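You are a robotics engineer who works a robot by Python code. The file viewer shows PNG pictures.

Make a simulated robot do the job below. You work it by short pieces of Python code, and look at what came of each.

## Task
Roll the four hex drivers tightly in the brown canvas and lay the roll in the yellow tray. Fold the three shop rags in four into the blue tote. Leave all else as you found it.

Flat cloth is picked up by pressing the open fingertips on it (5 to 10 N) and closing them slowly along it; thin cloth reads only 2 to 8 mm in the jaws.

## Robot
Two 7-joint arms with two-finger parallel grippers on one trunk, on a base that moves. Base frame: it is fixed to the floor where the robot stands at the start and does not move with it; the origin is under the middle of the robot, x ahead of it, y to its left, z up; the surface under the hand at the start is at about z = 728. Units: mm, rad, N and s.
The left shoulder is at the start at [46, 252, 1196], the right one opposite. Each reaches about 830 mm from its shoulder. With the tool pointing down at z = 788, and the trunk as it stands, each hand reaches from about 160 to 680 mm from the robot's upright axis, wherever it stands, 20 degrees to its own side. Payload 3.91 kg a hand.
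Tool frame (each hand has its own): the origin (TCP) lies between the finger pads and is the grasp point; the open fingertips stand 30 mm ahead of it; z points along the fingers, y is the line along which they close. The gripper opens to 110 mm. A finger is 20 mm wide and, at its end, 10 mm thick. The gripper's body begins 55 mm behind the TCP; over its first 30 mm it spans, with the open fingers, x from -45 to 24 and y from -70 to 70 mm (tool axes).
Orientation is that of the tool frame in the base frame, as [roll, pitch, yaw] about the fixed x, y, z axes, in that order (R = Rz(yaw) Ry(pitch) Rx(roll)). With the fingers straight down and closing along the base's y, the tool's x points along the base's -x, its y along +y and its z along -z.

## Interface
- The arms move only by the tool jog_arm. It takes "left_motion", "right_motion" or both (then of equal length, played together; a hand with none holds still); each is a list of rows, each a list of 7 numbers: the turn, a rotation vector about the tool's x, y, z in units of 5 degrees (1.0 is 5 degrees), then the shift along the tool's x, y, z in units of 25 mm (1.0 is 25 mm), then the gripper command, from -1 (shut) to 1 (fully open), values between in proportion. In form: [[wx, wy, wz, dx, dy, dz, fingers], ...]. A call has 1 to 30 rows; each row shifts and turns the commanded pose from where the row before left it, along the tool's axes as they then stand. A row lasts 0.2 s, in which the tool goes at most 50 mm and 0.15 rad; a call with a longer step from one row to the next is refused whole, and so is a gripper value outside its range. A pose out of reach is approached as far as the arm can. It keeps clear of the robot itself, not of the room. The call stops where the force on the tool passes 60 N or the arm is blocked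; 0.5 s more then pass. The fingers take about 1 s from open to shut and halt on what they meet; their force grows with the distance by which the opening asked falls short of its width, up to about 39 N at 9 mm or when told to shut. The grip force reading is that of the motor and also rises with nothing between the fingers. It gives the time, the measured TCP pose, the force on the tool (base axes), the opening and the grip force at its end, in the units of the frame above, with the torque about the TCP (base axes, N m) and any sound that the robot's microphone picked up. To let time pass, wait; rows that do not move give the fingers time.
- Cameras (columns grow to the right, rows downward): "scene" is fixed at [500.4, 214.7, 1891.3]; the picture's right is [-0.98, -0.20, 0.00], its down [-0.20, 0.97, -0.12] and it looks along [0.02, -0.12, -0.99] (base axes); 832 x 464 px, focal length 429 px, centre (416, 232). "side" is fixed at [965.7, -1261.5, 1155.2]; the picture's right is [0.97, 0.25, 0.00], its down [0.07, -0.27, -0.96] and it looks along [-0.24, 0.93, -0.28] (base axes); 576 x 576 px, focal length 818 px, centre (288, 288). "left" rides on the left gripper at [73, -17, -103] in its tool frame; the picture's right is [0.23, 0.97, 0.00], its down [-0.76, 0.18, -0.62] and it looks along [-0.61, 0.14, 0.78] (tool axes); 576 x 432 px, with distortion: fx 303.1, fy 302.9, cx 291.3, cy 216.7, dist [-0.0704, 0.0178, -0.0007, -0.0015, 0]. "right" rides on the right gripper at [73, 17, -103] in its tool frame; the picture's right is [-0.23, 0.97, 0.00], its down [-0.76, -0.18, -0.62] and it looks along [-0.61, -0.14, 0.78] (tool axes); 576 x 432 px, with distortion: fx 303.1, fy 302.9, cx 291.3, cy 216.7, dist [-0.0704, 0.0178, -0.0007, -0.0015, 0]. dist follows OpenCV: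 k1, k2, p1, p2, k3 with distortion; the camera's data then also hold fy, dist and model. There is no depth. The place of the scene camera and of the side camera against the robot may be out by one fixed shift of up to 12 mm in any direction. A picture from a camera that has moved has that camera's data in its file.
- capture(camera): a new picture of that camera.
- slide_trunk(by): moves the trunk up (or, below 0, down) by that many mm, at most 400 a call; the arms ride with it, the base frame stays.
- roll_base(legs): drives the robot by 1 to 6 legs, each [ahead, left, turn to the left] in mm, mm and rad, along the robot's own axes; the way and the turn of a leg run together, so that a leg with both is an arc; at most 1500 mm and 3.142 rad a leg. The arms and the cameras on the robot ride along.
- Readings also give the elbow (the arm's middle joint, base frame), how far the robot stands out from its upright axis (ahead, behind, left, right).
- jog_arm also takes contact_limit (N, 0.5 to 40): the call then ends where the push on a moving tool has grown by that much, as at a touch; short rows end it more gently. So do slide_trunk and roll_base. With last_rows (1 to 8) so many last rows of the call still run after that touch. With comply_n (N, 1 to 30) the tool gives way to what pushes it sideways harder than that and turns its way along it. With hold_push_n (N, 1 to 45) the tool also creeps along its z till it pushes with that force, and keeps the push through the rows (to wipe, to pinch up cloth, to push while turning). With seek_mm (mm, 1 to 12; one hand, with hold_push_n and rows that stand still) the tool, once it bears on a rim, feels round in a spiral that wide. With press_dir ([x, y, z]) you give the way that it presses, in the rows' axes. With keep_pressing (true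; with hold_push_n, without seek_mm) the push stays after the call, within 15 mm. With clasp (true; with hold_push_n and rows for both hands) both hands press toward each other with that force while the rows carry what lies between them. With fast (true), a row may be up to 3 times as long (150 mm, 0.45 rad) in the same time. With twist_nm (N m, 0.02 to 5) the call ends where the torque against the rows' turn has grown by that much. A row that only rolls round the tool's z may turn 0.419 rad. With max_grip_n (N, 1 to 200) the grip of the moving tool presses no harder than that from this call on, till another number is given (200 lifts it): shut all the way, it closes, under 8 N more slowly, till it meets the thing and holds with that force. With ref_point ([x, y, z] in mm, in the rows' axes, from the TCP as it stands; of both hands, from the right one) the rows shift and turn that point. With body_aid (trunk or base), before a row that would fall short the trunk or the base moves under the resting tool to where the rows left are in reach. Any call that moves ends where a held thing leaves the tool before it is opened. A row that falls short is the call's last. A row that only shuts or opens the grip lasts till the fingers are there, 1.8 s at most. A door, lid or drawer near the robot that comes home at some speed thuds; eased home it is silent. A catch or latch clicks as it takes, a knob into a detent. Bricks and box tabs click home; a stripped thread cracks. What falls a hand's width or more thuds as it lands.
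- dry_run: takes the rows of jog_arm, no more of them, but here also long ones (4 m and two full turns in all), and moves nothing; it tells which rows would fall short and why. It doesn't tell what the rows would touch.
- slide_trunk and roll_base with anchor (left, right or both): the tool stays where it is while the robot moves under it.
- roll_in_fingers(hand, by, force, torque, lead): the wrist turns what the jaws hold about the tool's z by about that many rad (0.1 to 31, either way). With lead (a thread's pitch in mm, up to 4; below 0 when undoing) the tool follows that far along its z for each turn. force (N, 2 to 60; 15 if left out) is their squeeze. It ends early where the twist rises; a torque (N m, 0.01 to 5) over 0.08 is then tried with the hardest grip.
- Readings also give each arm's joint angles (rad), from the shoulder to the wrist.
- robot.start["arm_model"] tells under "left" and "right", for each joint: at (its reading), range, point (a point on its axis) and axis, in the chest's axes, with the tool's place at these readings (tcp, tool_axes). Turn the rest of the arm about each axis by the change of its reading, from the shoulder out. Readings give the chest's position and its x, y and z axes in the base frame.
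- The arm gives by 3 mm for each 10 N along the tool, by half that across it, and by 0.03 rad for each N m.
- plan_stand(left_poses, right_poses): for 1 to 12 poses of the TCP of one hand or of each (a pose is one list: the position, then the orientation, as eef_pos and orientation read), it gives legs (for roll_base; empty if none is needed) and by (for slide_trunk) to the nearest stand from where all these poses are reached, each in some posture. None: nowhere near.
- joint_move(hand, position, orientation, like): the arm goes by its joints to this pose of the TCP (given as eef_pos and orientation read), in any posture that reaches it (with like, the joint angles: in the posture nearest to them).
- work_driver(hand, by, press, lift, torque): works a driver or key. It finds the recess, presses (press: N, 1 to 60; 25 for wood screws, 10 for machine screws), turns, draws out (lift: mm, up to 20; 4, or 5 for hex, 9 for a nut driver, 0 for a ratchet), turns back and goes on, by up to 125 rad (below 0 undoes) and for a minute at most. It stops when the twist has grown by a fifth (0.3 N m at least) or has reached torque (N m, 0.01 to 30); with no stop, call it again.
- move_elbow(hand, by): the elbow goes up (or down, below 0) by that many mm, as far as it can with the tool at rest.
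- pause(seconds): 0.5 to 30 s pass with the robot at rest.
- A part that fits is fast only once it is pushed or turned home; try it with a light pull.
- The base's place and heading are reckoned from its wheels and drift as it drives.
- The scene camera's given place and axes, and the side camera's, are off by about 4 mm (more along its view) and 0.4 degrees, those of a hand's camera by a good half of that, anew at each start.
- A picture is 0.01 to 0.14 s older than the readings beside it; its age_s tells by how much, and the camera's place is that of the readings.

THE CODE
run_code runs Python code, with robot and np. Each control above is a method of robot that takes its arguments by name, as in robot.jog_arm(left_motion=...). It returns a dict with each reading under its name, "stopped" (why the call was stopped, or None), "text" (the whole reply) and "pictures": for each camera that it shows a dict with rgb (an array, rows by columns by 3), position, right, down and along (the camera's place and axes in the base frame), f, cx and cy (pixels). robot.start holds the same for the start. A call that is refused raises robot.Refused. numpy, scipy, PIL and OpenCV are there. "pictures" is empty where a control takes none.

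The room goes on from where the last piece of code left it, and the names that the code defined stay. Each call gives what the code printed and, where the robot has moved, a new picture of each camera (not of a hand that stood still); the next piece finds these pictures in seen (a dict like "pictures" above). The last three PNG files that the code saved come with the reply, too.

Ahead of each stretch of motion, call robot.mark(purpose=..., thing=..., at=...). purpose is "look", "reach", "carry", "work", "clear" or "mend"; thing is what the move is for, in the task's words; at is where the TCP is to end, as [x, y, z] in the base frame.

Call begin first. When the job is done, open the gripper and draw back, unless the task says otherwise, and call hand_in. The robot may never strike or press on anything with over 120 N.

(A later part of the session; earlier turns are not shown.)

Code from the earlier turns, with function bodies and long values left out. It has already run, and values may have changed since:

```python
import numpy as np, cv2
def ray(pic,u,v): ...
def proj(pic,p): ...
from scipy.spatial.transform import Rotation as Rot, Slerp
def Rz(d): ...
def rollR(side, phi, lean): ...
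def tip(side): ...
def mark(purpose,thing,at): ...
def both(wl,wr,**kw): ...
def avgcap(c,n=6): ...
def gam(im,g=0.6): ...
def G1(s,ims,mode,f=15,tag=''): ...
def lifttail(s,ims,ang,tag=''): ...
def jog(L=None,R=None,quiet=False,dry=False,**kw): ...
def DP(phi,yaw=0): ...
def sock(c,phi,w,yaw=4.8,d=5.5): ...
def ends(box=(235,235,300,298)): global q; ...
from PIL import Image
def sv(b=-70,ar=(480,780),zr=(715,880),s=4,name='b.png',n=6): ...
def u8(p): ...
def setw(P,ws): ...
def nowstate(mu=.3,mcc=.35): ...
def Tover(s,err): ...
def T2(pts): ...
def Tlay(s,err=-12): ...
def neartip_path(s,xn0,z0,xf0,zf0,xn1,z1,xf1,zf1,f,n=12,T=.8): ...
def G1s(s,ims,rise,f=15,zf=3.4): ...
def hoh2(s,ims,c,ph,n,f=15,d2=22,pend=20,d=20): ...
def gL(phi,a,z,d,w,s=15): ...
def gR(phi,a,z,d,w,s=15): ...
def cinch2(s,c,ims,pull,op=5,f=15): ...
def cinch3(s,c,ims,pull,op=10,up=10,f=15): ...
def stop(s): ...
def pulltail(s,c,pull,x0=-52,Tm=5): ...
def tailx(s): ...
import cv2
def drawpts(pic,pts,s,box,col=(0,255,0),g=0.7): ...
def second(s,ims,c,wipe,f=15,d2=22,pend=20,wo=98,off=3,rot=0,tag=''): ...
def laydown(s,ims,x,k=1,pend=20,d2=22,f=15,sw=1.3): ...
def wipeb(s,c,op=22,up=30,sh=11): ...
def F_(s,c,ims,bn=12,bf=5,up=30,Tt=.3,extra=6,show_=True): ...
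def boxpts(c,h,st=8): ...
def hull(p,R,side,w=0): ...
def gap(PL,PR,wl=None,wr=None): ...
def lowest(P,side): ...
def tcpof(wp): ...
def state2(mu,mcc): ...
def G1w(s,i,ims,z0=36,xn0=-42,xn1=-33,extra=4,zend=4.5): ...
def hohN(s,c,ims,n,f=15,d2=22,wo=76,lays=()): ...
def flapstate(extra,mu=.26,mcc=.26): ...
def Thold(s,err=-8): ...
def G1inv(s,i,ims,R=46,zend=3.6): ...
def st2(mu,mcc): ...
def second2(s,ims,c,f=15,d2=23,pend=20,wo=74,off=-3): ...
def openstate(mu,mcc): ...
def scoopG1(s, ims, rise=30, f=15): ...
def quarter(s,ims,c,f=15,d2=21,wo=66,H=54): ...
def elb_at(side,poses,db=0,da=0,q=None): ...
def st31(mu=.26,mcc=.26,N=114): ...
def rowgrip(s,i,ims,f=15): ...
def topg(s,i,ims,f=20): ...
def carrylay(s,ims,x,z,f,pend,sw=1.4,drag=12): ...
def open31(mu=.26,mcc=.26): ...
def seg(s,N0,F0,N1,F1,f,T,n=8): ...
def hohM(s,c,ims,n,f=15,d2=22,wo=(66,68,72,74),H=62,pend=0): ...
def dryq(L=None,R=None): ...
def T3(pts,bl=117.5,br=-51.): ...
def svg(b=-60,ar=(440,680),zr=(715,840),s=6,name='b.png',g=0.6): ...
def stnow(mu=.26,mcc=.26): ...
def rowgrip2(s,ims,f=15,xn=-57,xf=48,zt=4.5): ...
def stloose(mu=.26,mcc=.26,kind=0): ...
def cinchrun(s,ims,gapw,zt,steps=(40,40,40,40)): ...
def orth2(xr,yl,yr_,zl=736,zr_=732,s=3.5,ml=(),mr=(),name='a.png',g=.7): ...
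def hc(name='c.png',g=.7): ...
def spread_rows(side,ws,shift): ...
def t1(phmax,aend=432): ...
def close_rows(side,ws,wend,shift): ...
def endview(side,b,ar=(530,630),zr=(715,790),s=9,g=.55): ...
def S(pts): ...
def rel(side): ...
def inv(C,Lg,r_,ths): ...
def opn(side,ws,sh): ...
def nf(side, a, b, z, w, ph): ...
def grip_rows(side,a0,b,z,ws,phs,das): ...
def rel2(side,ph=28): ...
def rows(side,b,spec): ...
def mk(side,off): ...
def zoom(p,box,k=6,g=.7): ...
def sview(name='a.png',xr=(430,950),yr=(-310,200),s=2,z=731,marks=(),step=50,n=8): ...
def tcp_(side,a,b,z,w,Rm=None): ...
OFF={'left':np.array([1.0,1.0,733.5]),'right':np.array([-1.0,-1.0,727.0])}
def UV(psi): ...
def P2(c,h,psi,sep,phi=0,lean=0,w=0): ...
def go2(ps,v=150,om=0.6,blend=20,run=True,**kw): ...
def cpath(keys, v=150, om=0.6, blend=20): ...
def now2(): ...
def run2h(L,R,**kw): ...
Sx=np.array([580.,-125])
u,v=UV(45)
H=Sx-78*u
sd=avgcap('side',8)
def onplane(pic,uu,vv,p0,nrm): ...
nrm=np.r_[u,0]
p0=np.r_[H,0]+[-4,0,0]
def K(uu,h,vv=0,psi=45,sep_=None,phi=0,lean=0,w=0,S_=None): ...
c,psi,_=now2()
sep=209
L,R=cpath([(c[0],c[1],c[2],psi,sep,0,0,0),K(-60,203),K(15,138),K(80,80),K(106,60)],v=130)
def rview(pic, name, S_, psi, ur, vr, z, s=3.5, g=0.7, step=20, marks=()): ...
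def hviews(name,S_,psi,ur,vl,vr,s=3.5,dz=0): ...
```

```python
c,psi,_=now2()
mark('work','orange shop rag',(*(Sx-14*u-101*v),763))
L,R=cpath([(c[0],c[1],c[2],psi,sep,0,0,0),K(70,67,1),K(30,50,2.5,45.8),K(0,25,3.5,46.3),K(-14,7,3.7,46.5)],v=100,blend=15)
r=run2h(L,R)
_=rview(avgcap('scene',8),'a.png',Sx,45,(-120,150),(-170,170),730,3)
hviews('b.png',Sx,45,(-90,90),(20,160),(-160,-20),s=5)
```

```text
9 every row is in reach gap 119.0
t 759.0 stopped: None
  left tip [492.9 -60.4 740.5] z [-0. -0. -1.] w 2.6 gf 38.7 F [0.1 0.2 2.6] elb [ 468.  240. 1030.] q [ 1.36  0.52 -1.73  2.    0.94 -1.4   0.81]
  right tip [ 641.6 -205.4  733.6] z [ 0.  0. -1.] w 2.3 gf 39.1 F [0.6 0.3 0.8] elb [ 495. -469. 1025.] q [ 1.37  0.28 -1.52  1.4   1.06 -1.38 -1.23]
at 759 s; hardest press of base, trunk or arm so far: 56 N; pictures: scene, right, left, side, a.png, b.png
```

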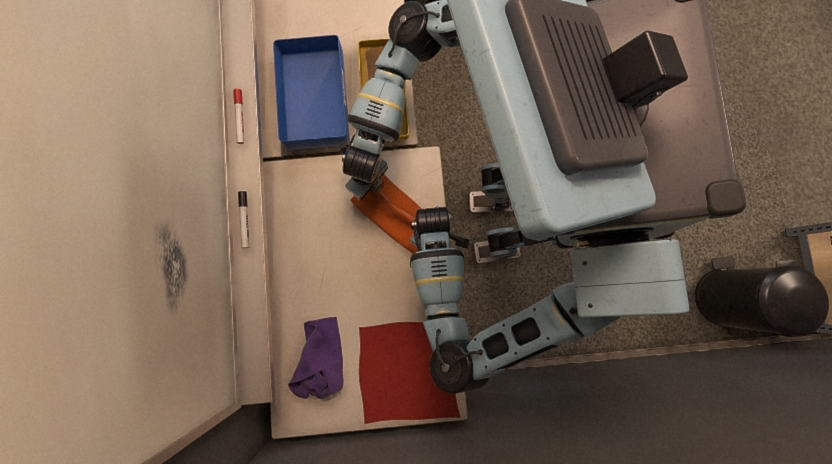

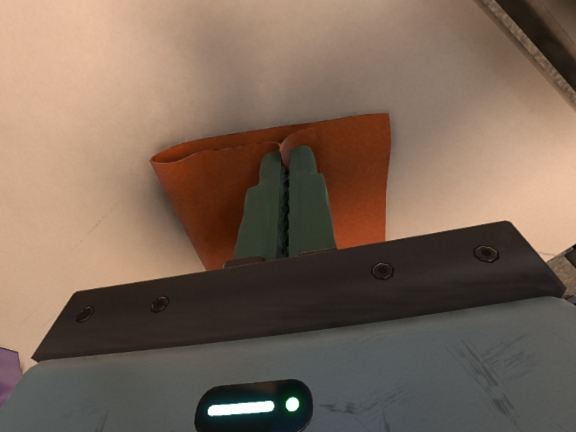

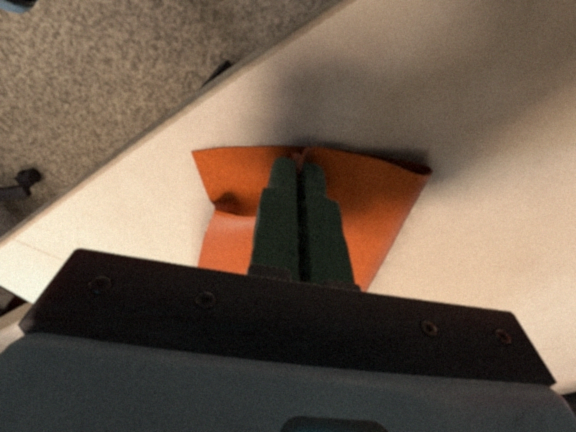

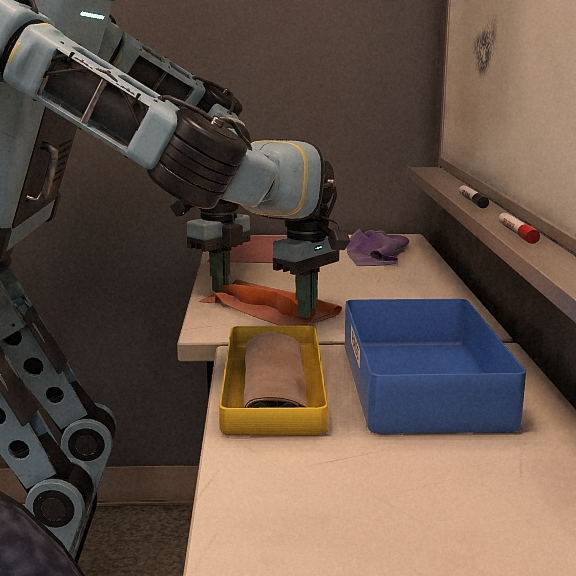

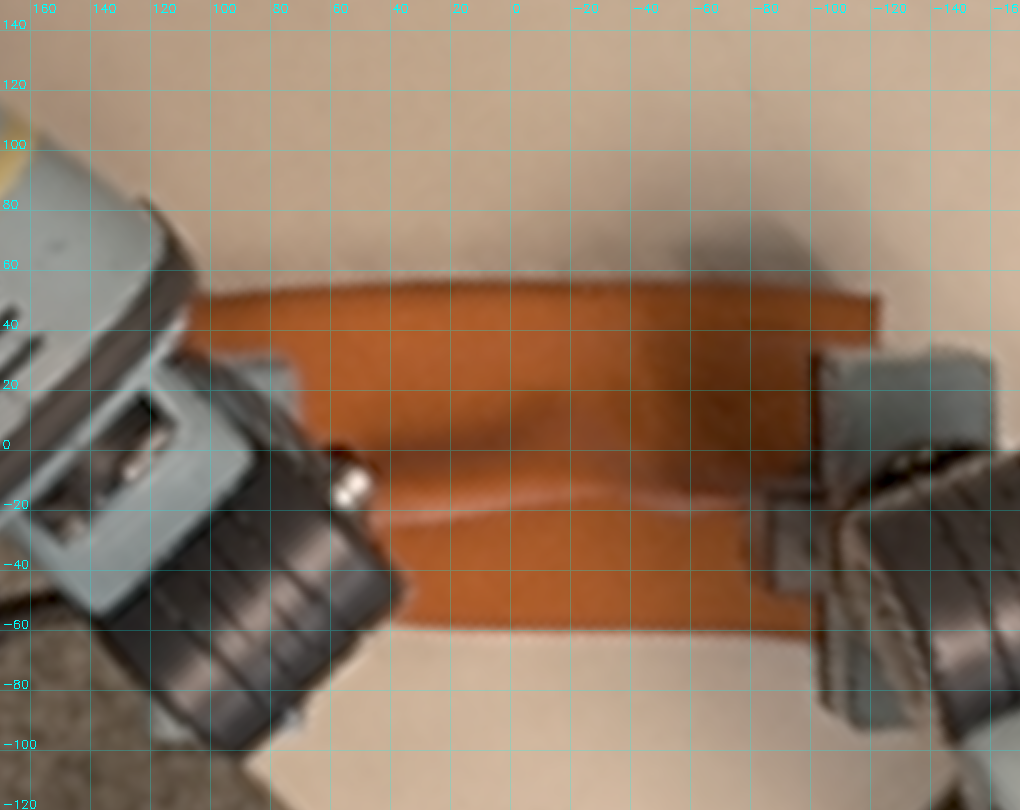

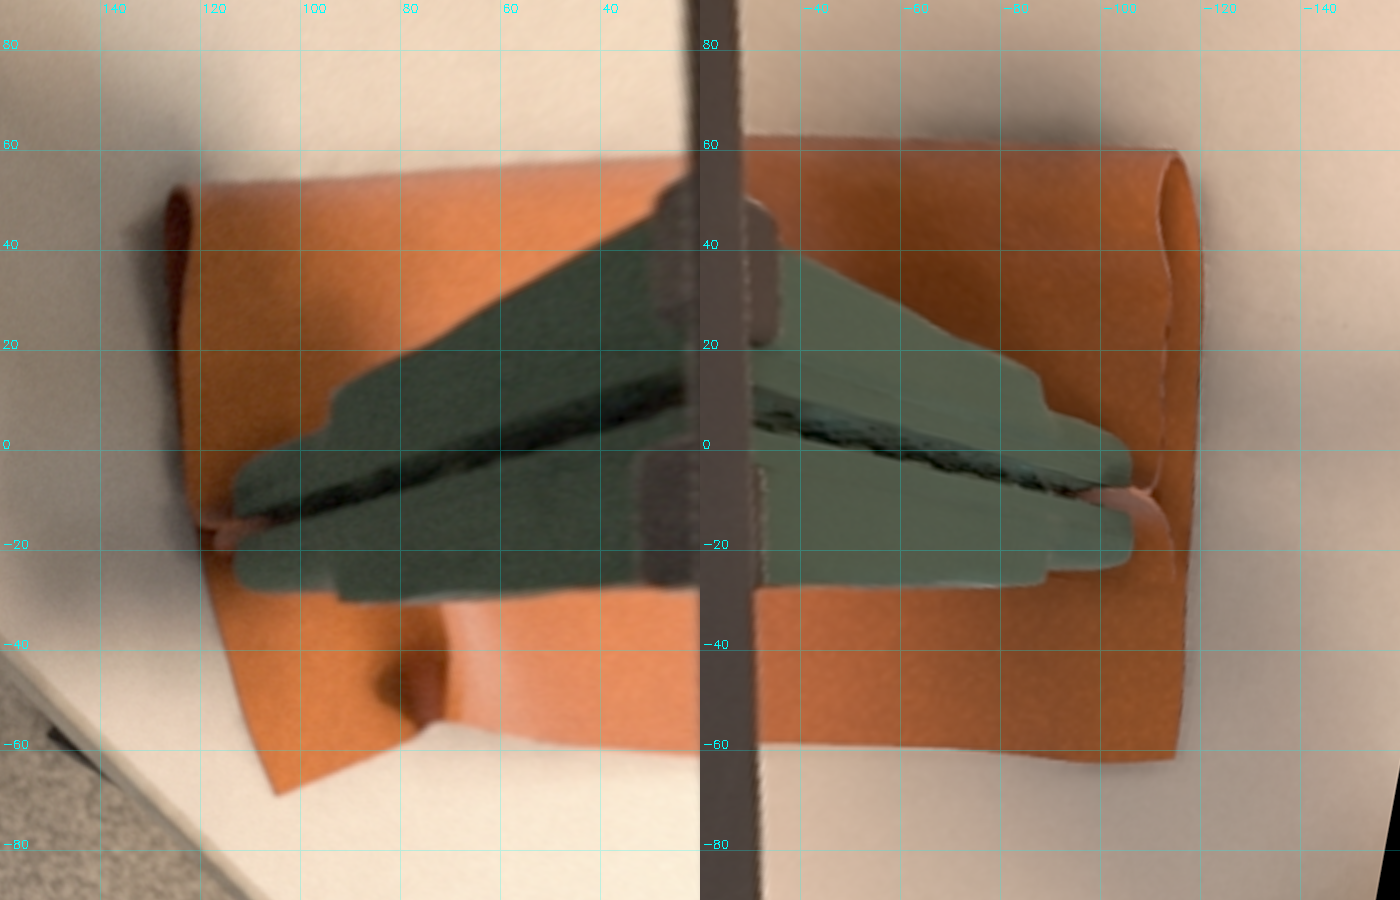

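```python
l=avgcap('left',8);rr=avgcap('right',8);sd=avgcap('side',12)
Image.fromarray(np.vstack([zoom(l,(180,125,450,275),5,.55),zoom(rr,(135,100,405,200),5,.55)])).save('a.png')
Image.fromarray(zoom(sd,(190,265,355,335),9,.55)).save('b.png')
```

```text
at 759 s; hardest press of base, trunk or arm so far: 56 N; pictures: a.png, b.png
```

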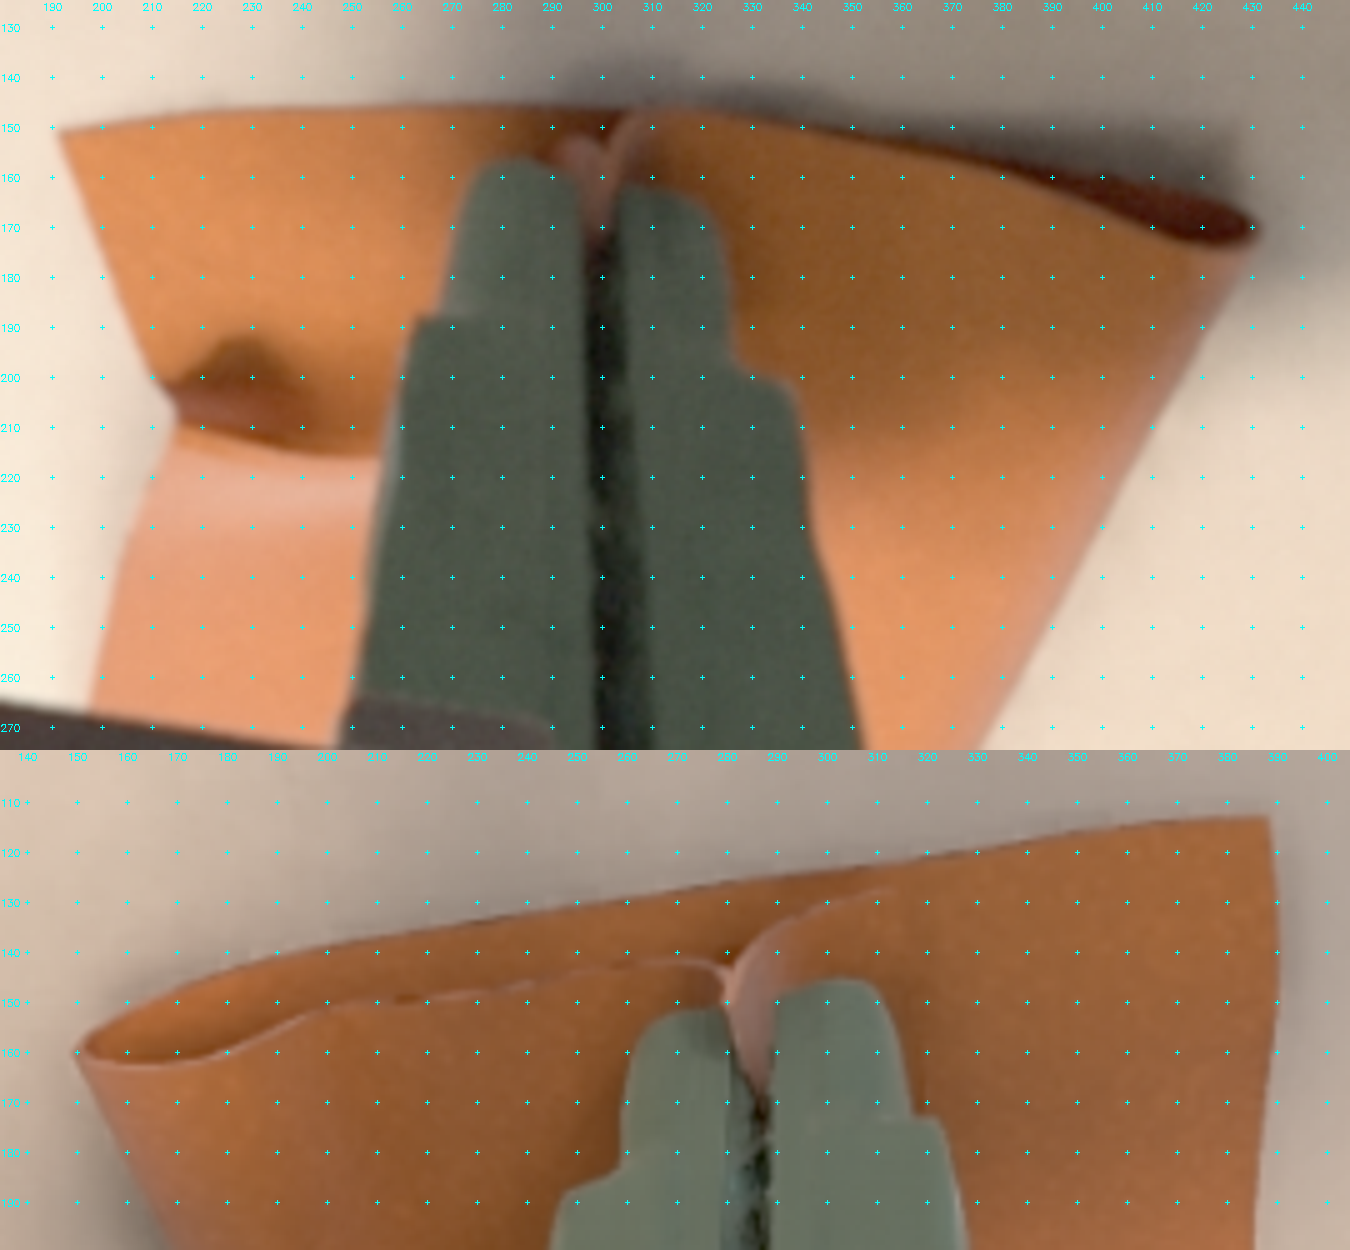

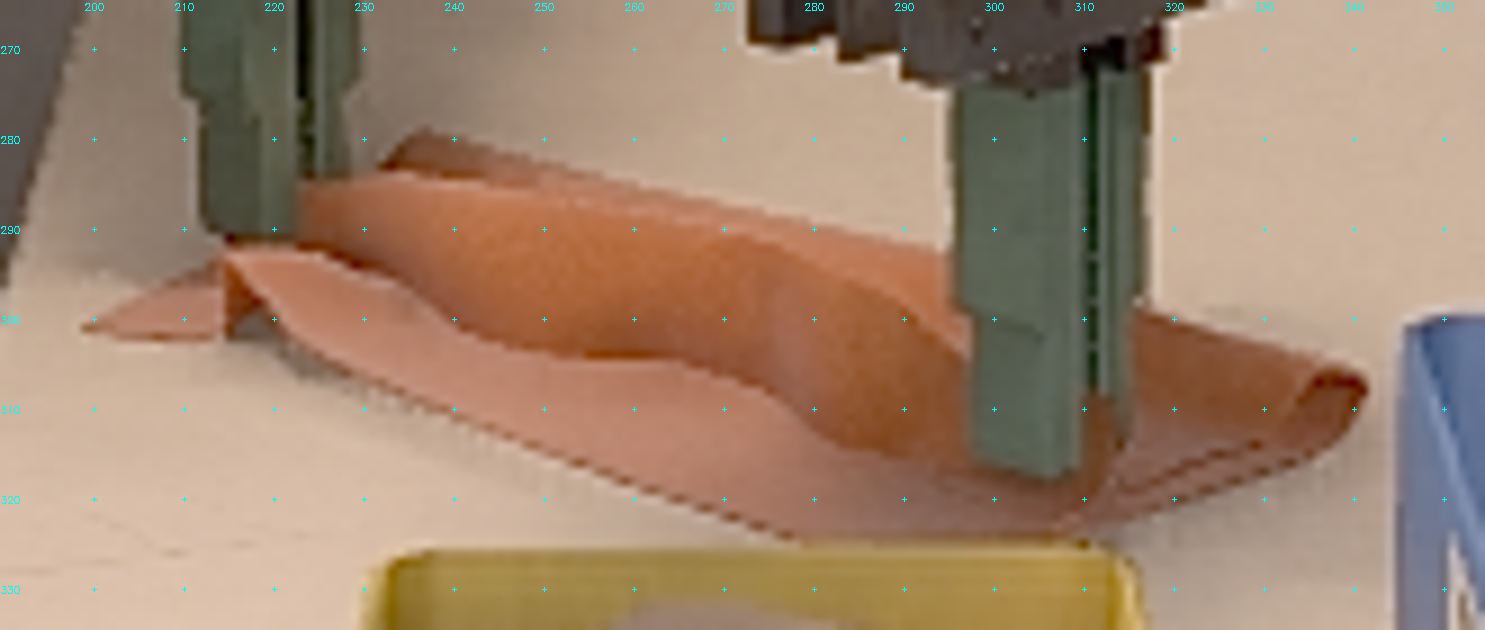

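```python
c,psi,_=now2()
mark('work','orange shop rag',(*(Sx-14*u-101*v),777))
L,R=cpath([(c[0],c[1],c[2],psi,sep,0,0,0),K(-12,21,2.0,46,phi=6)],v=40)
r=run2h(L,R)
def rl(name='b.png',k=8,box=(190,255,355,335)):
    sd=avgcap('side',12);Image.fromarray(zoom(sd,box,k,.55)).save(name)
rl('a.png')
hviews('b.png',Sx,45,(-90,90),(20,160),(-160,-20),s=5)
```

```text
3 every row is in reach gap 119.0
t 760.2 stopped: None
  left tip [495.8 -58.7 754.1] z [-0.07 -0.07 -0.99] w 2.3 gf 38.4 F [0.3 0.6 0.2] elb [ 464.  255. 1039.] q [ 1.37  0.57 -1.68  2.    1.05 -1.34  0.71]
  right tip [ 645.5 -205.4  748.3] z [-0.08 -0.08 -0.99] w 2.3 gf 39.3 F [ 0.1 -0.   0. ] elb [ 505. -445. 1036.] q [ 1.41  0.21 -1.51  1.29  1.14 -1.49 -1.27]
at 761 s; hardest press of base, trunk or arm so far: 56 N; pictures: scene, right, left, side, a.png, b.png
```

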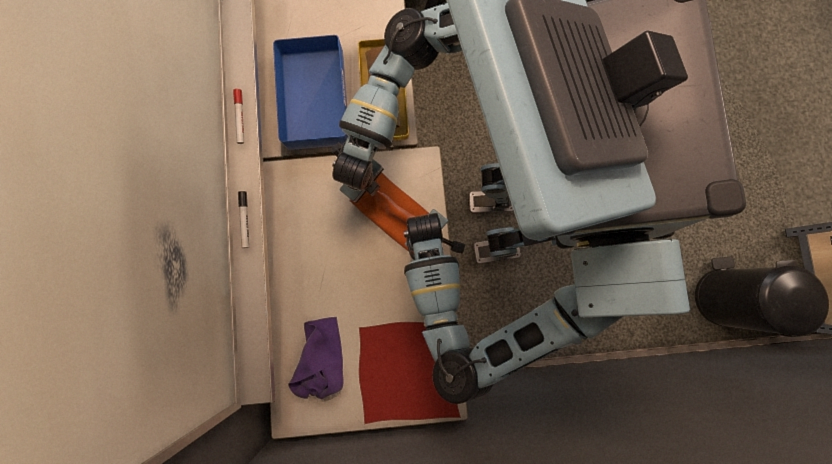

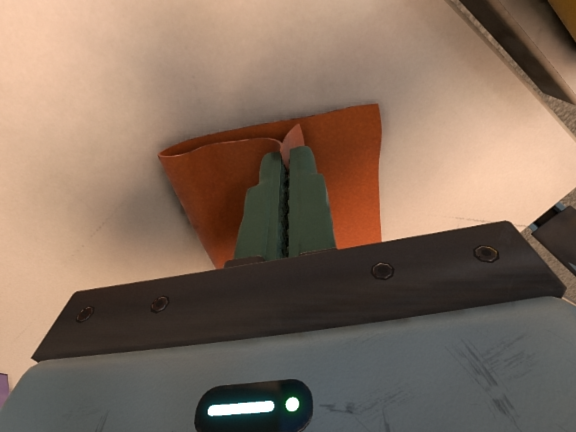

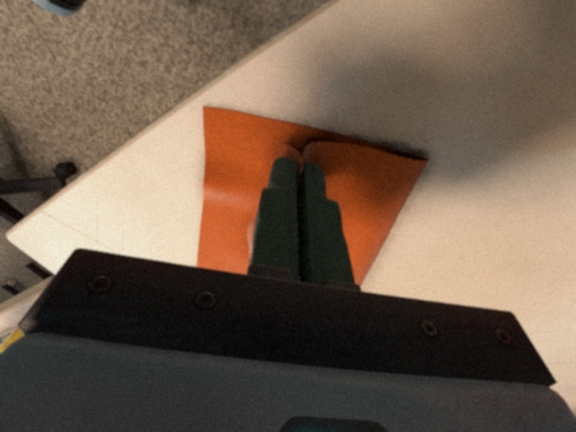

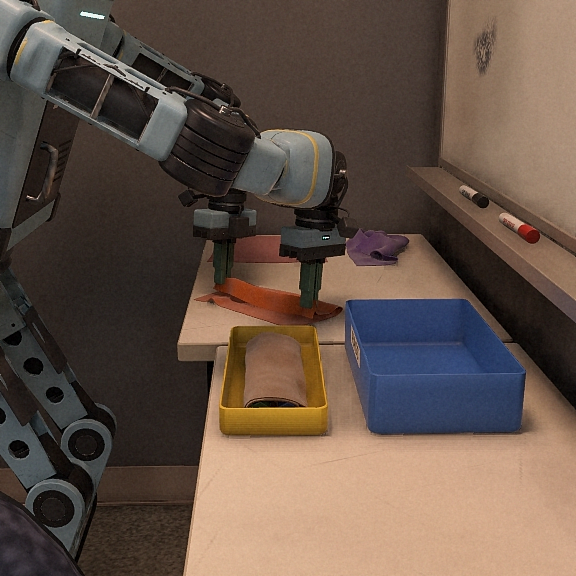

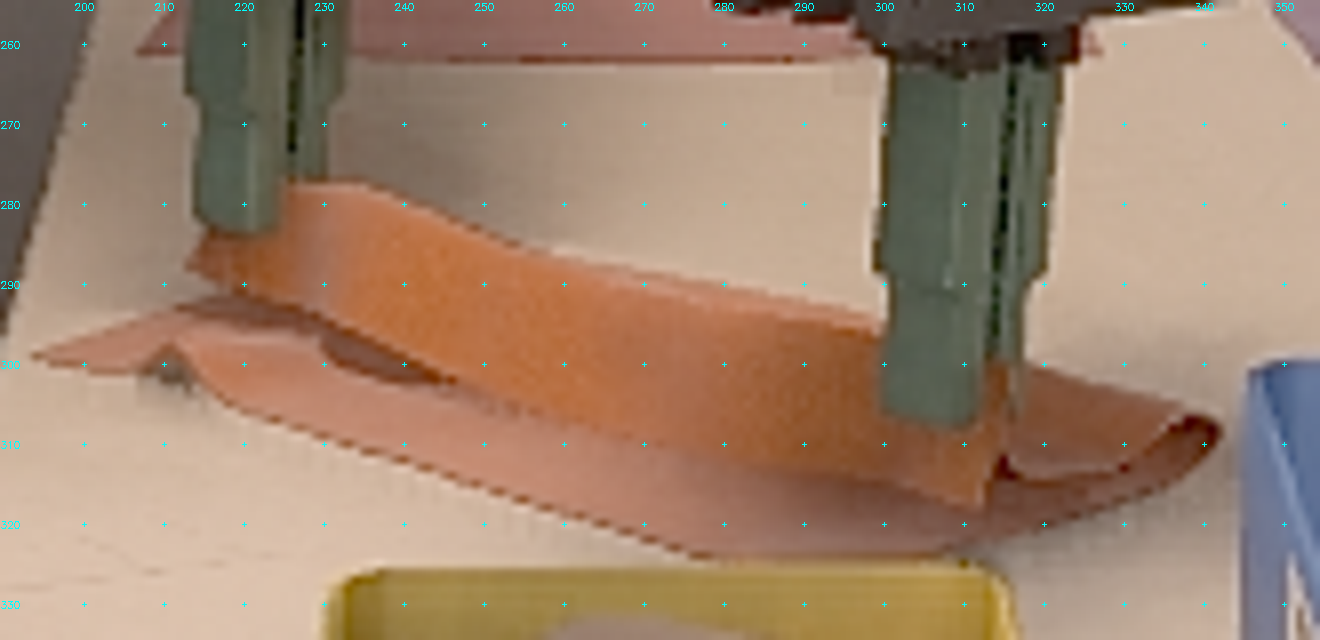

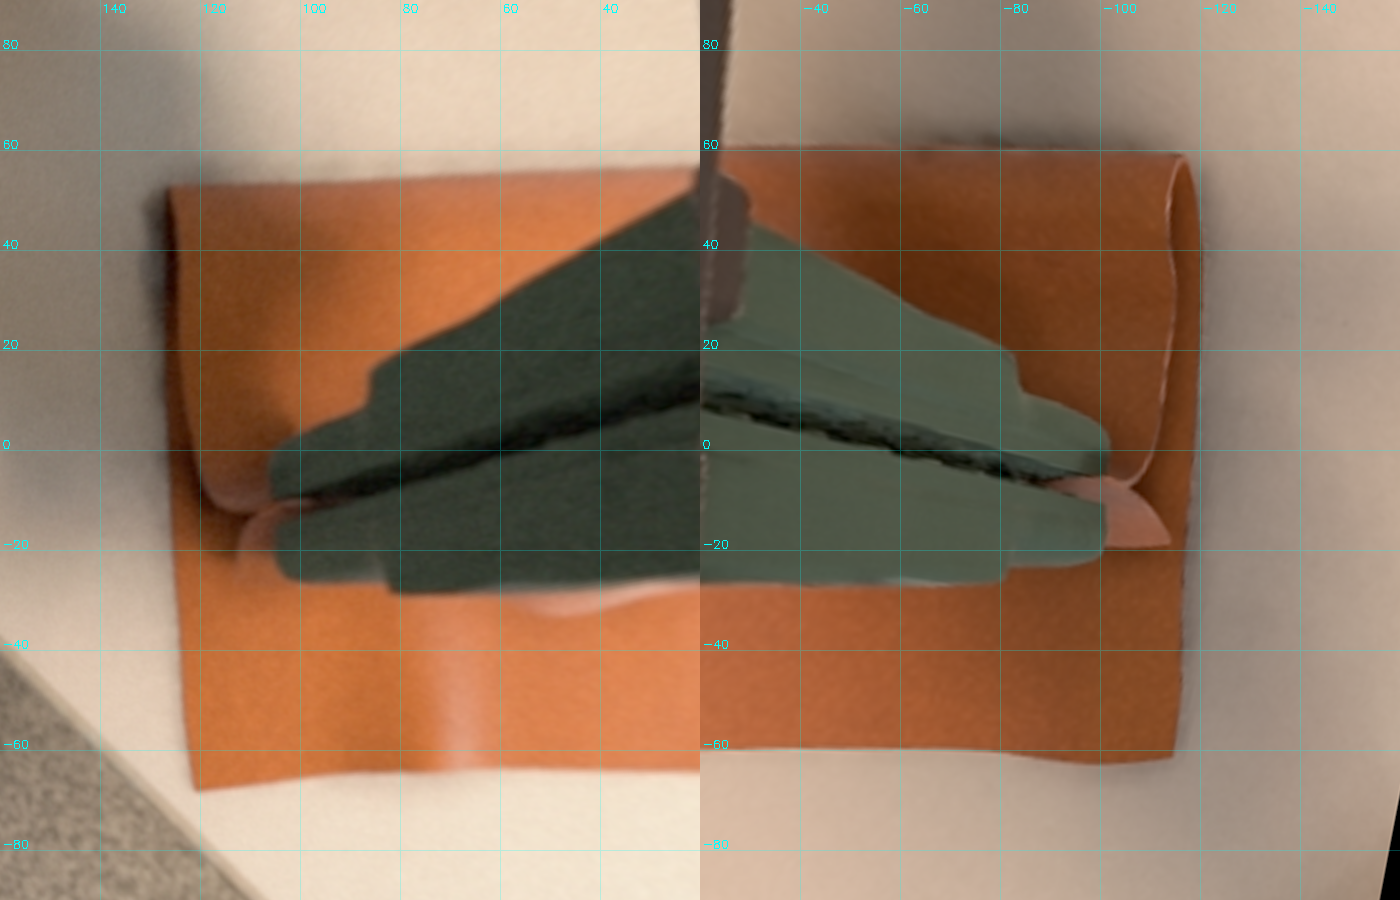

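```python
c,psi,_=now2()
mark('clear','orange shop rag',(*(Sx-36*u-101*v),800))
ks=[K(-15,21,2,46,phi=6,w=12),K(-22,21,2,46,phi=6,w=26),K(-29,22,2,46,phi=5,w=40),K(-35,26,2,46,phi=3,w=50),K(-37,36,2,46,phi=1,w=50),K(-37,44,2,46,phi=0,w=50)]
def krows(ks):
    L=[];R=[]
    for k in ks:
        l_,r_=P2(k[:2],*k[2:7],w=k[7]);L.append((l_[0]-30*l_[1][:,2],l_[1],l_[2]));R.append((r_[0]-30*r_[1][:,2],r_[1],r_[2]))
    return L,R
r=run2h(*krows(ks))
rl('a.png')
hviews('b.png',Sx,45,(-90,90),(20,160),(-160,-20),s=5)
```

```text
6 every row is in reach gap 119.0
t 762.9 stopped: None
  left tip [478.3 -76.5 776.5] z [-0. -0. -1.] w 49.7 gf 0.0 F [0.7 0.9 0.2] elb [ 478.  229. 1037.] q [ 1.39  0.49 -1.69  2.08  0.98 -1.49  0.88]
  right tip [ 626.3 -224.3  771.5] z [-0.   -0.01 -1.  ] w 49.9 gf 0.0 F [0.3 0.2 0.4] elb [ 496. -498. 1042.] q [ 1.41  0.37 -1.51  1.57  1.09 -1.46 -1.15]
at 763 s; hardest press of base, trunk or arm so far: 56 N; pictures: scene, right, left, side, a.png, b.png
```

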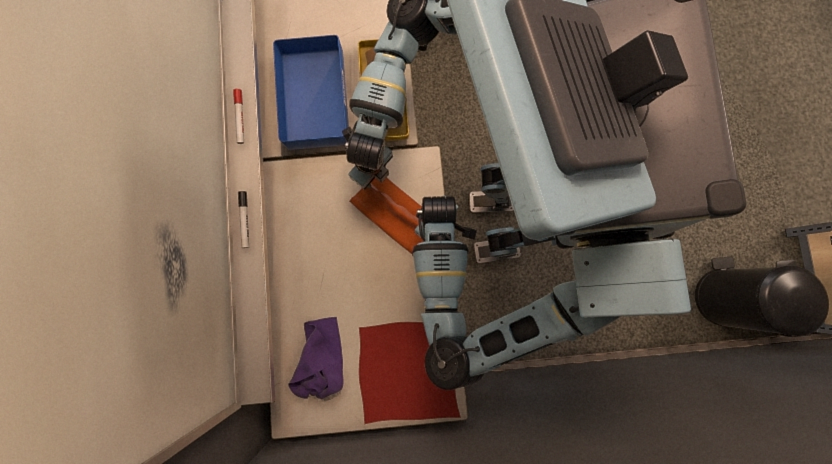

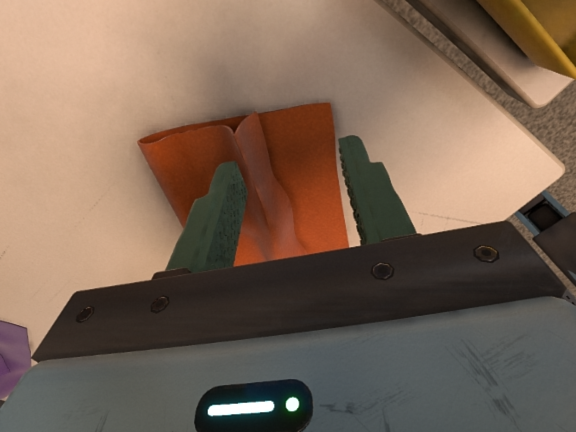

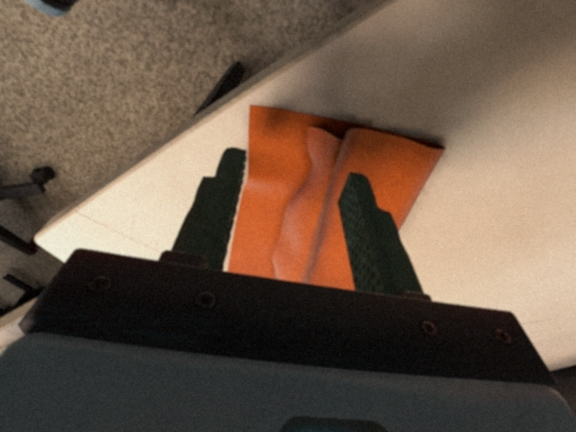

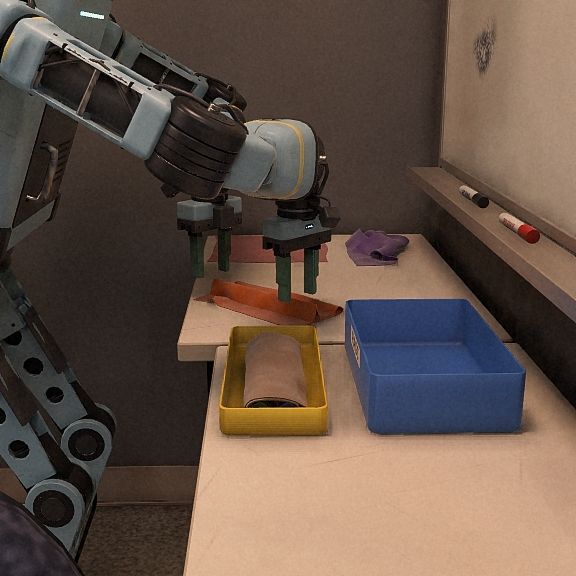

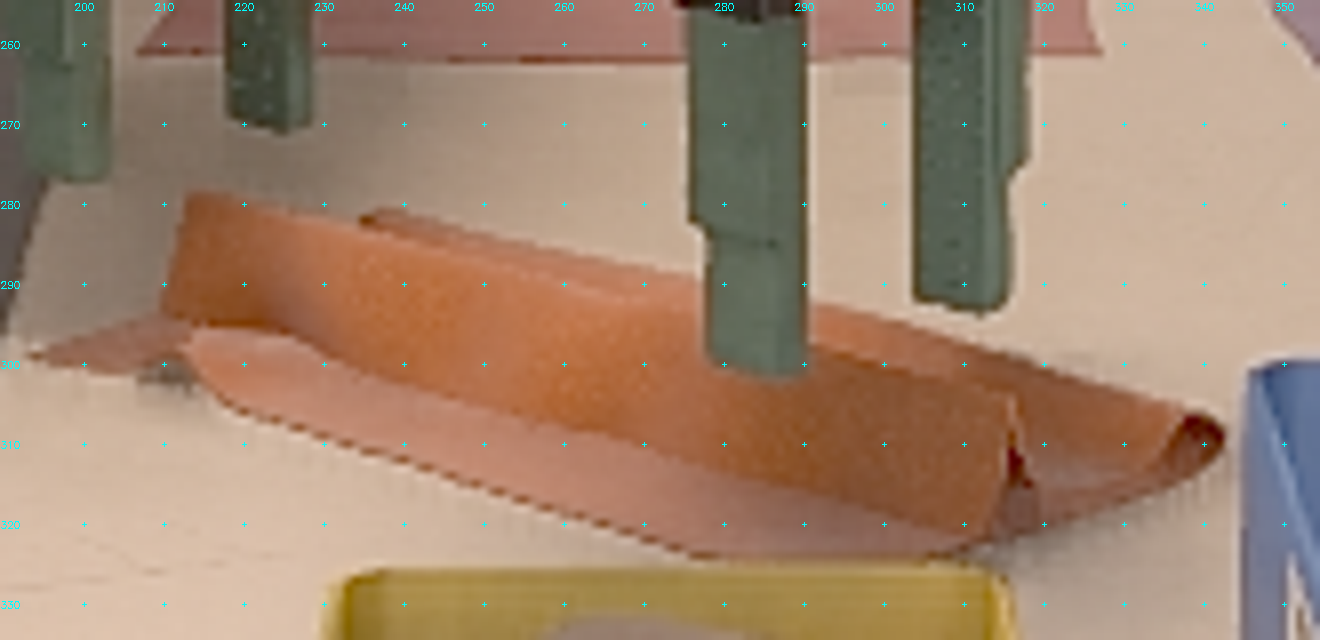

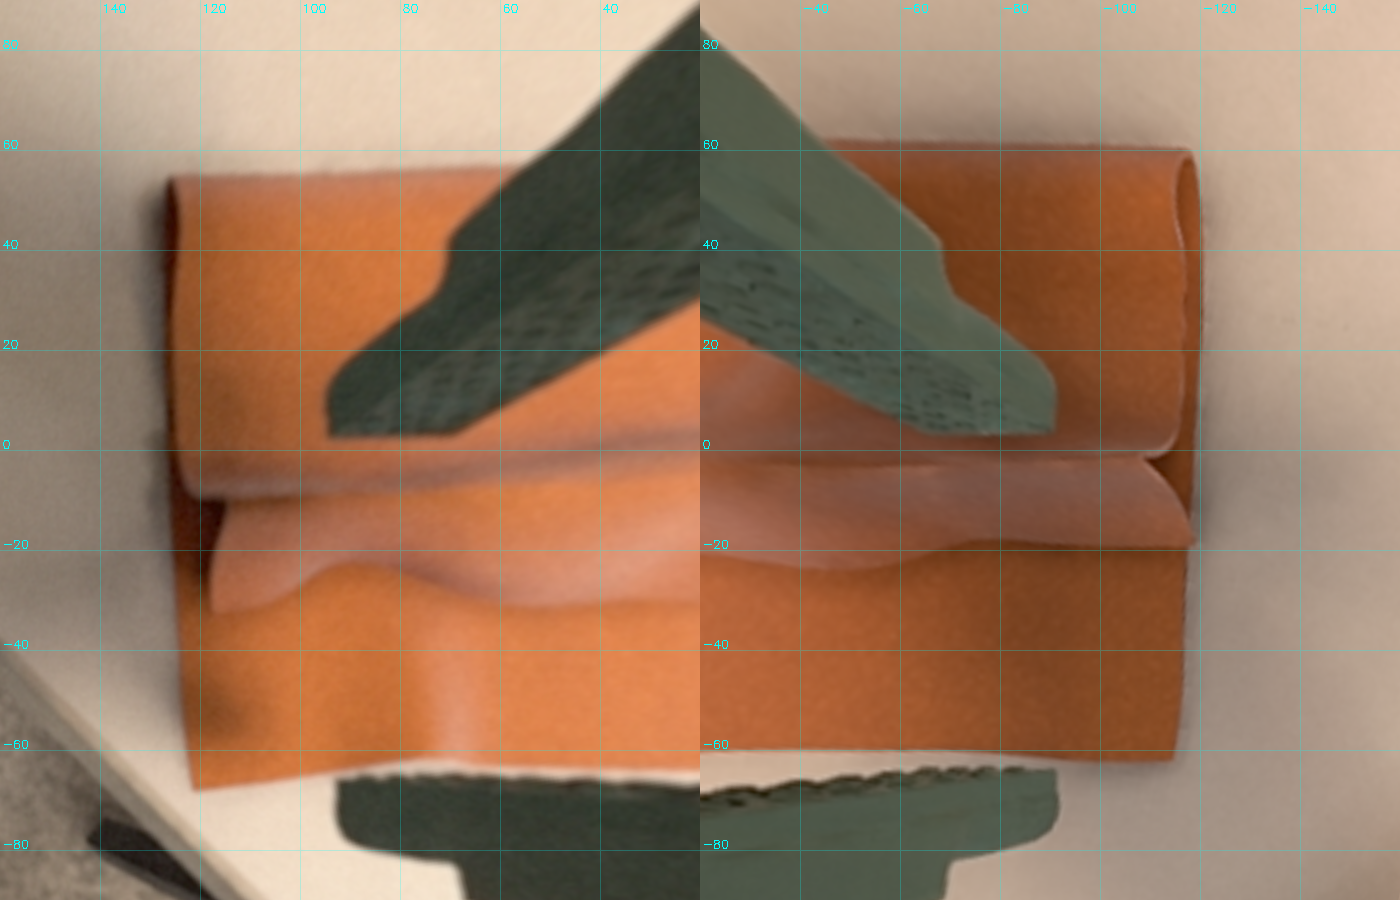

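```python
def uv_tcp(side,uu,vv,h,w,psi=45,phi=0,lean=0,S_=None,rot=0):
    u,v=UV(psi);p=np.r_[(Sx if S_ is None else S_)+uu*u+vv*v,h]+OFF[side];Rm=Rz(psi+rot)@rollR(side,phi,lean)
    return (p-30*Rm[:,2],Rm,w)
mark('work','orange shop rag',(*(Sx-20*u-101*v),760))
def ff(side,far,vv,h,w): return uv_tcp(side,far-w/2,vv,h,w)
L=[uv_tcp('left',-30,107,44,38),uv_tcp('left',-16,108,42,24),ff('left',3,108,36,18),ff('left',3,108,26,18),ff('left',3,108,18,21),ff('left',3,108,11,25),ff('left',3,108,6,28)]
R=[uv_tcp('right',-26,-103,44,38),uv_tcp('right',-9,-104,42,24),ff('right',11,-104,36,18),ff('right',11,-104,26,18),ff('right',11,-104,18,20),ff('right',11,-104,11,23),ff('right',11,-104,6,26)]
r=run2h(L,R)
rl('a.png')
hviews('b.png',Sx,45,(-90,90),(20,160),(-160,-20),s=5)
```

```text
7 every row is in reach gap 120.0
t 764.8 stopped: None
  left tip [497.1 -54.9 740.3] z [ 0. -0. -1.] w 28.3 gf 0.0 F [0.1 0.7 0.4] elb [ 467.  244. 1034.] q [ 1.36  0.53 -1.73  1.99  0.94 -1.38  0.77]
  right tip [ 650.8 -200.5  732.6] z [ 0.01  0.   -1.  ] w 25.5 gf 0.0 F [0.4 0.2 0.6] elb [ 497. -459. 1027.] q [ 1.37  0.25 -1.52  1.34  1.07 -1.37 -1.24]
at 765 s; hardest press of base, trunk or arm so far: 56 N; pictures: scene, right, left, side, a.png, b.png
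```

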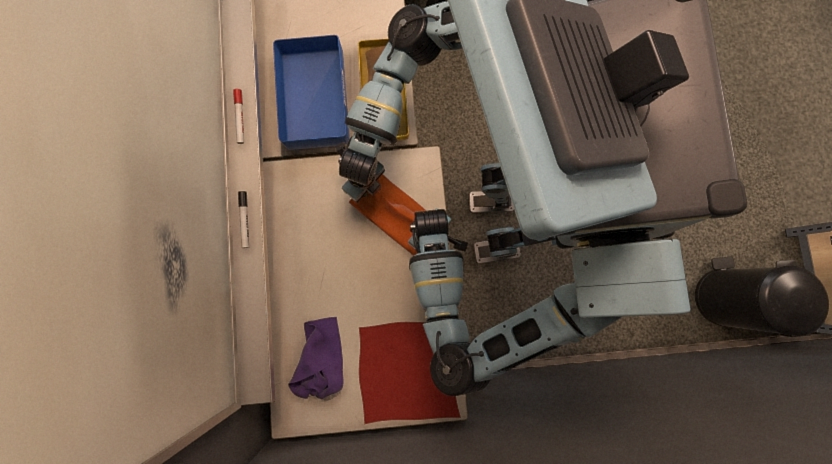

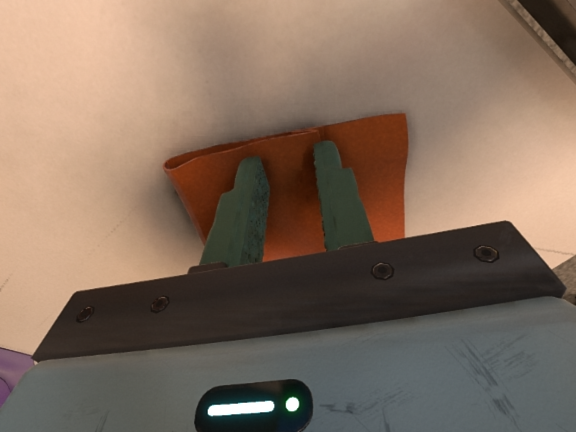

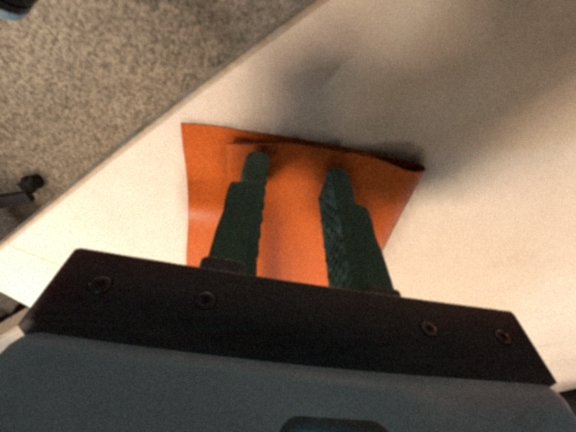

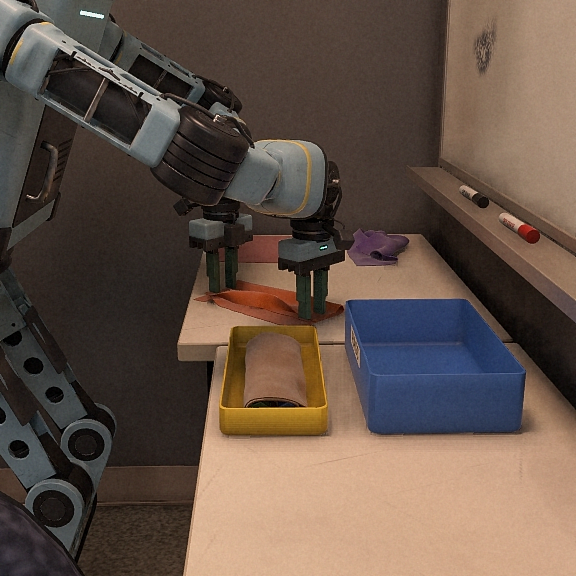

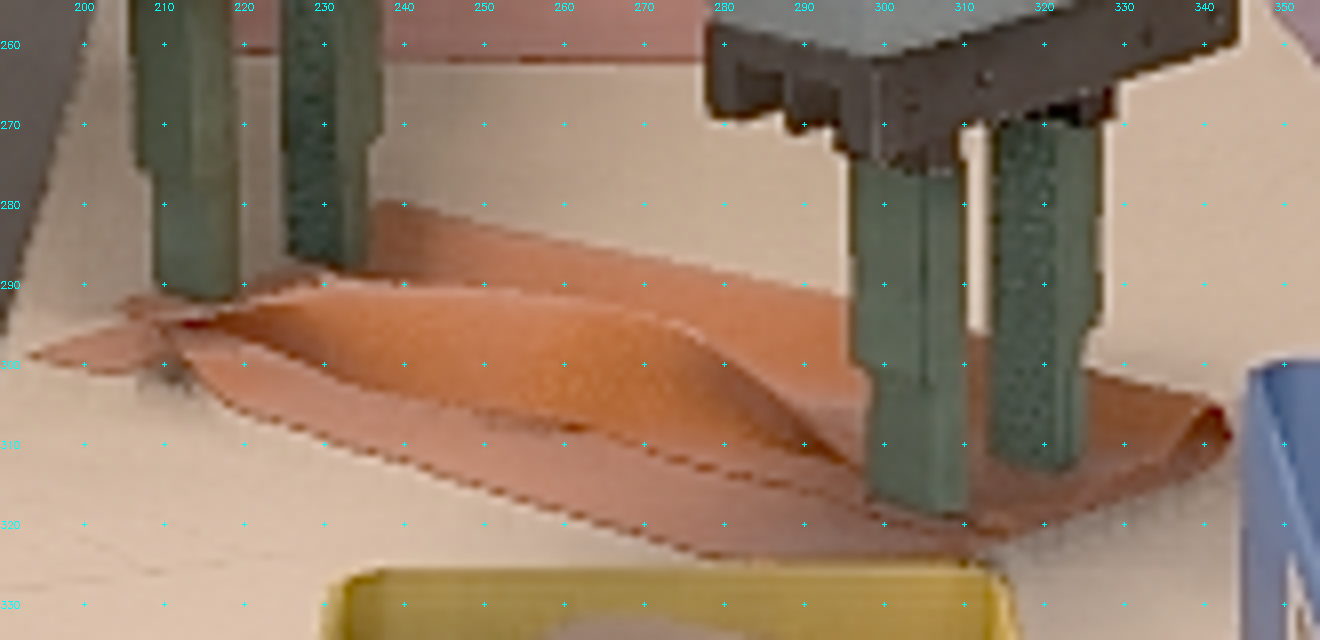

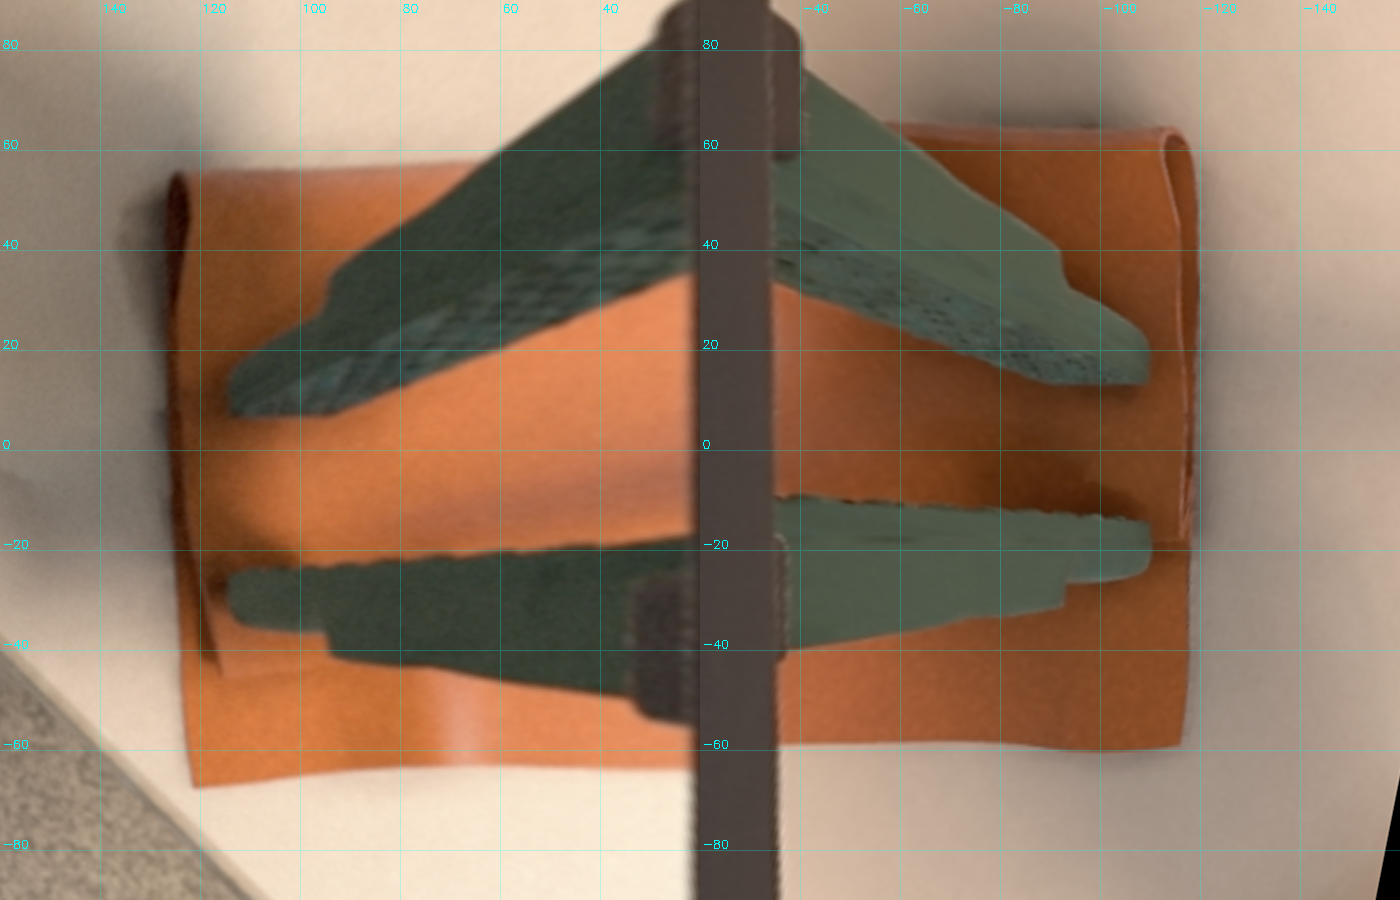

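```python
R=[ff('right',14,-104,9,26),ff('right',19,-104,9,26),ff('right',20,-104,5,26)]
L=[ff('left',3,108,6.5,28)]*2+[ff('left',3,108,5,28)]
r=run2h(L,R,quiet=True)
L=[ff('left',3,108,5,w) for w in (28,28,28,31,34,37,40,43,46,49,50)]
R=[ff('right',20,-104,5,w) for w in (26,26,26,31,37,43,49,55,61,66,67)]
r=run2h(L,R,hold_push_n=3)
rl('a.png')
hviews('b.png',Sx,45,(-90,90),(20,160),(-160,-20),s=5)
```

```text
3 every row is in reach gap 122.0
11 every row is in reach gap 122.0
t 768.3 stopped: None
  left tip [488.9 -63.  735.5] z [ 0.  0. -1.] w 48.6 gf 0.1 F [0.8 1.3 3.5] elb [ 467.  235. 1027.] q [ 1.35  0.51 -1.74  1.98  0.92 -1.4   0.79]
  right tip [ 642.8 -208.3  727.9] z [ 0.01  0.   -1.  ] w 65.8 gf 0.1 F [0.6 0.8 2.5] elb [ 493. -468. 1023.] q [ 1.36  0.28 -1.52  1.38  1.05 -1.37 -1.22]
at 768 s; hardest press of base, trunk or arm so far: 56 N; pictures: scene, right, left, side, a.png, b.png
```

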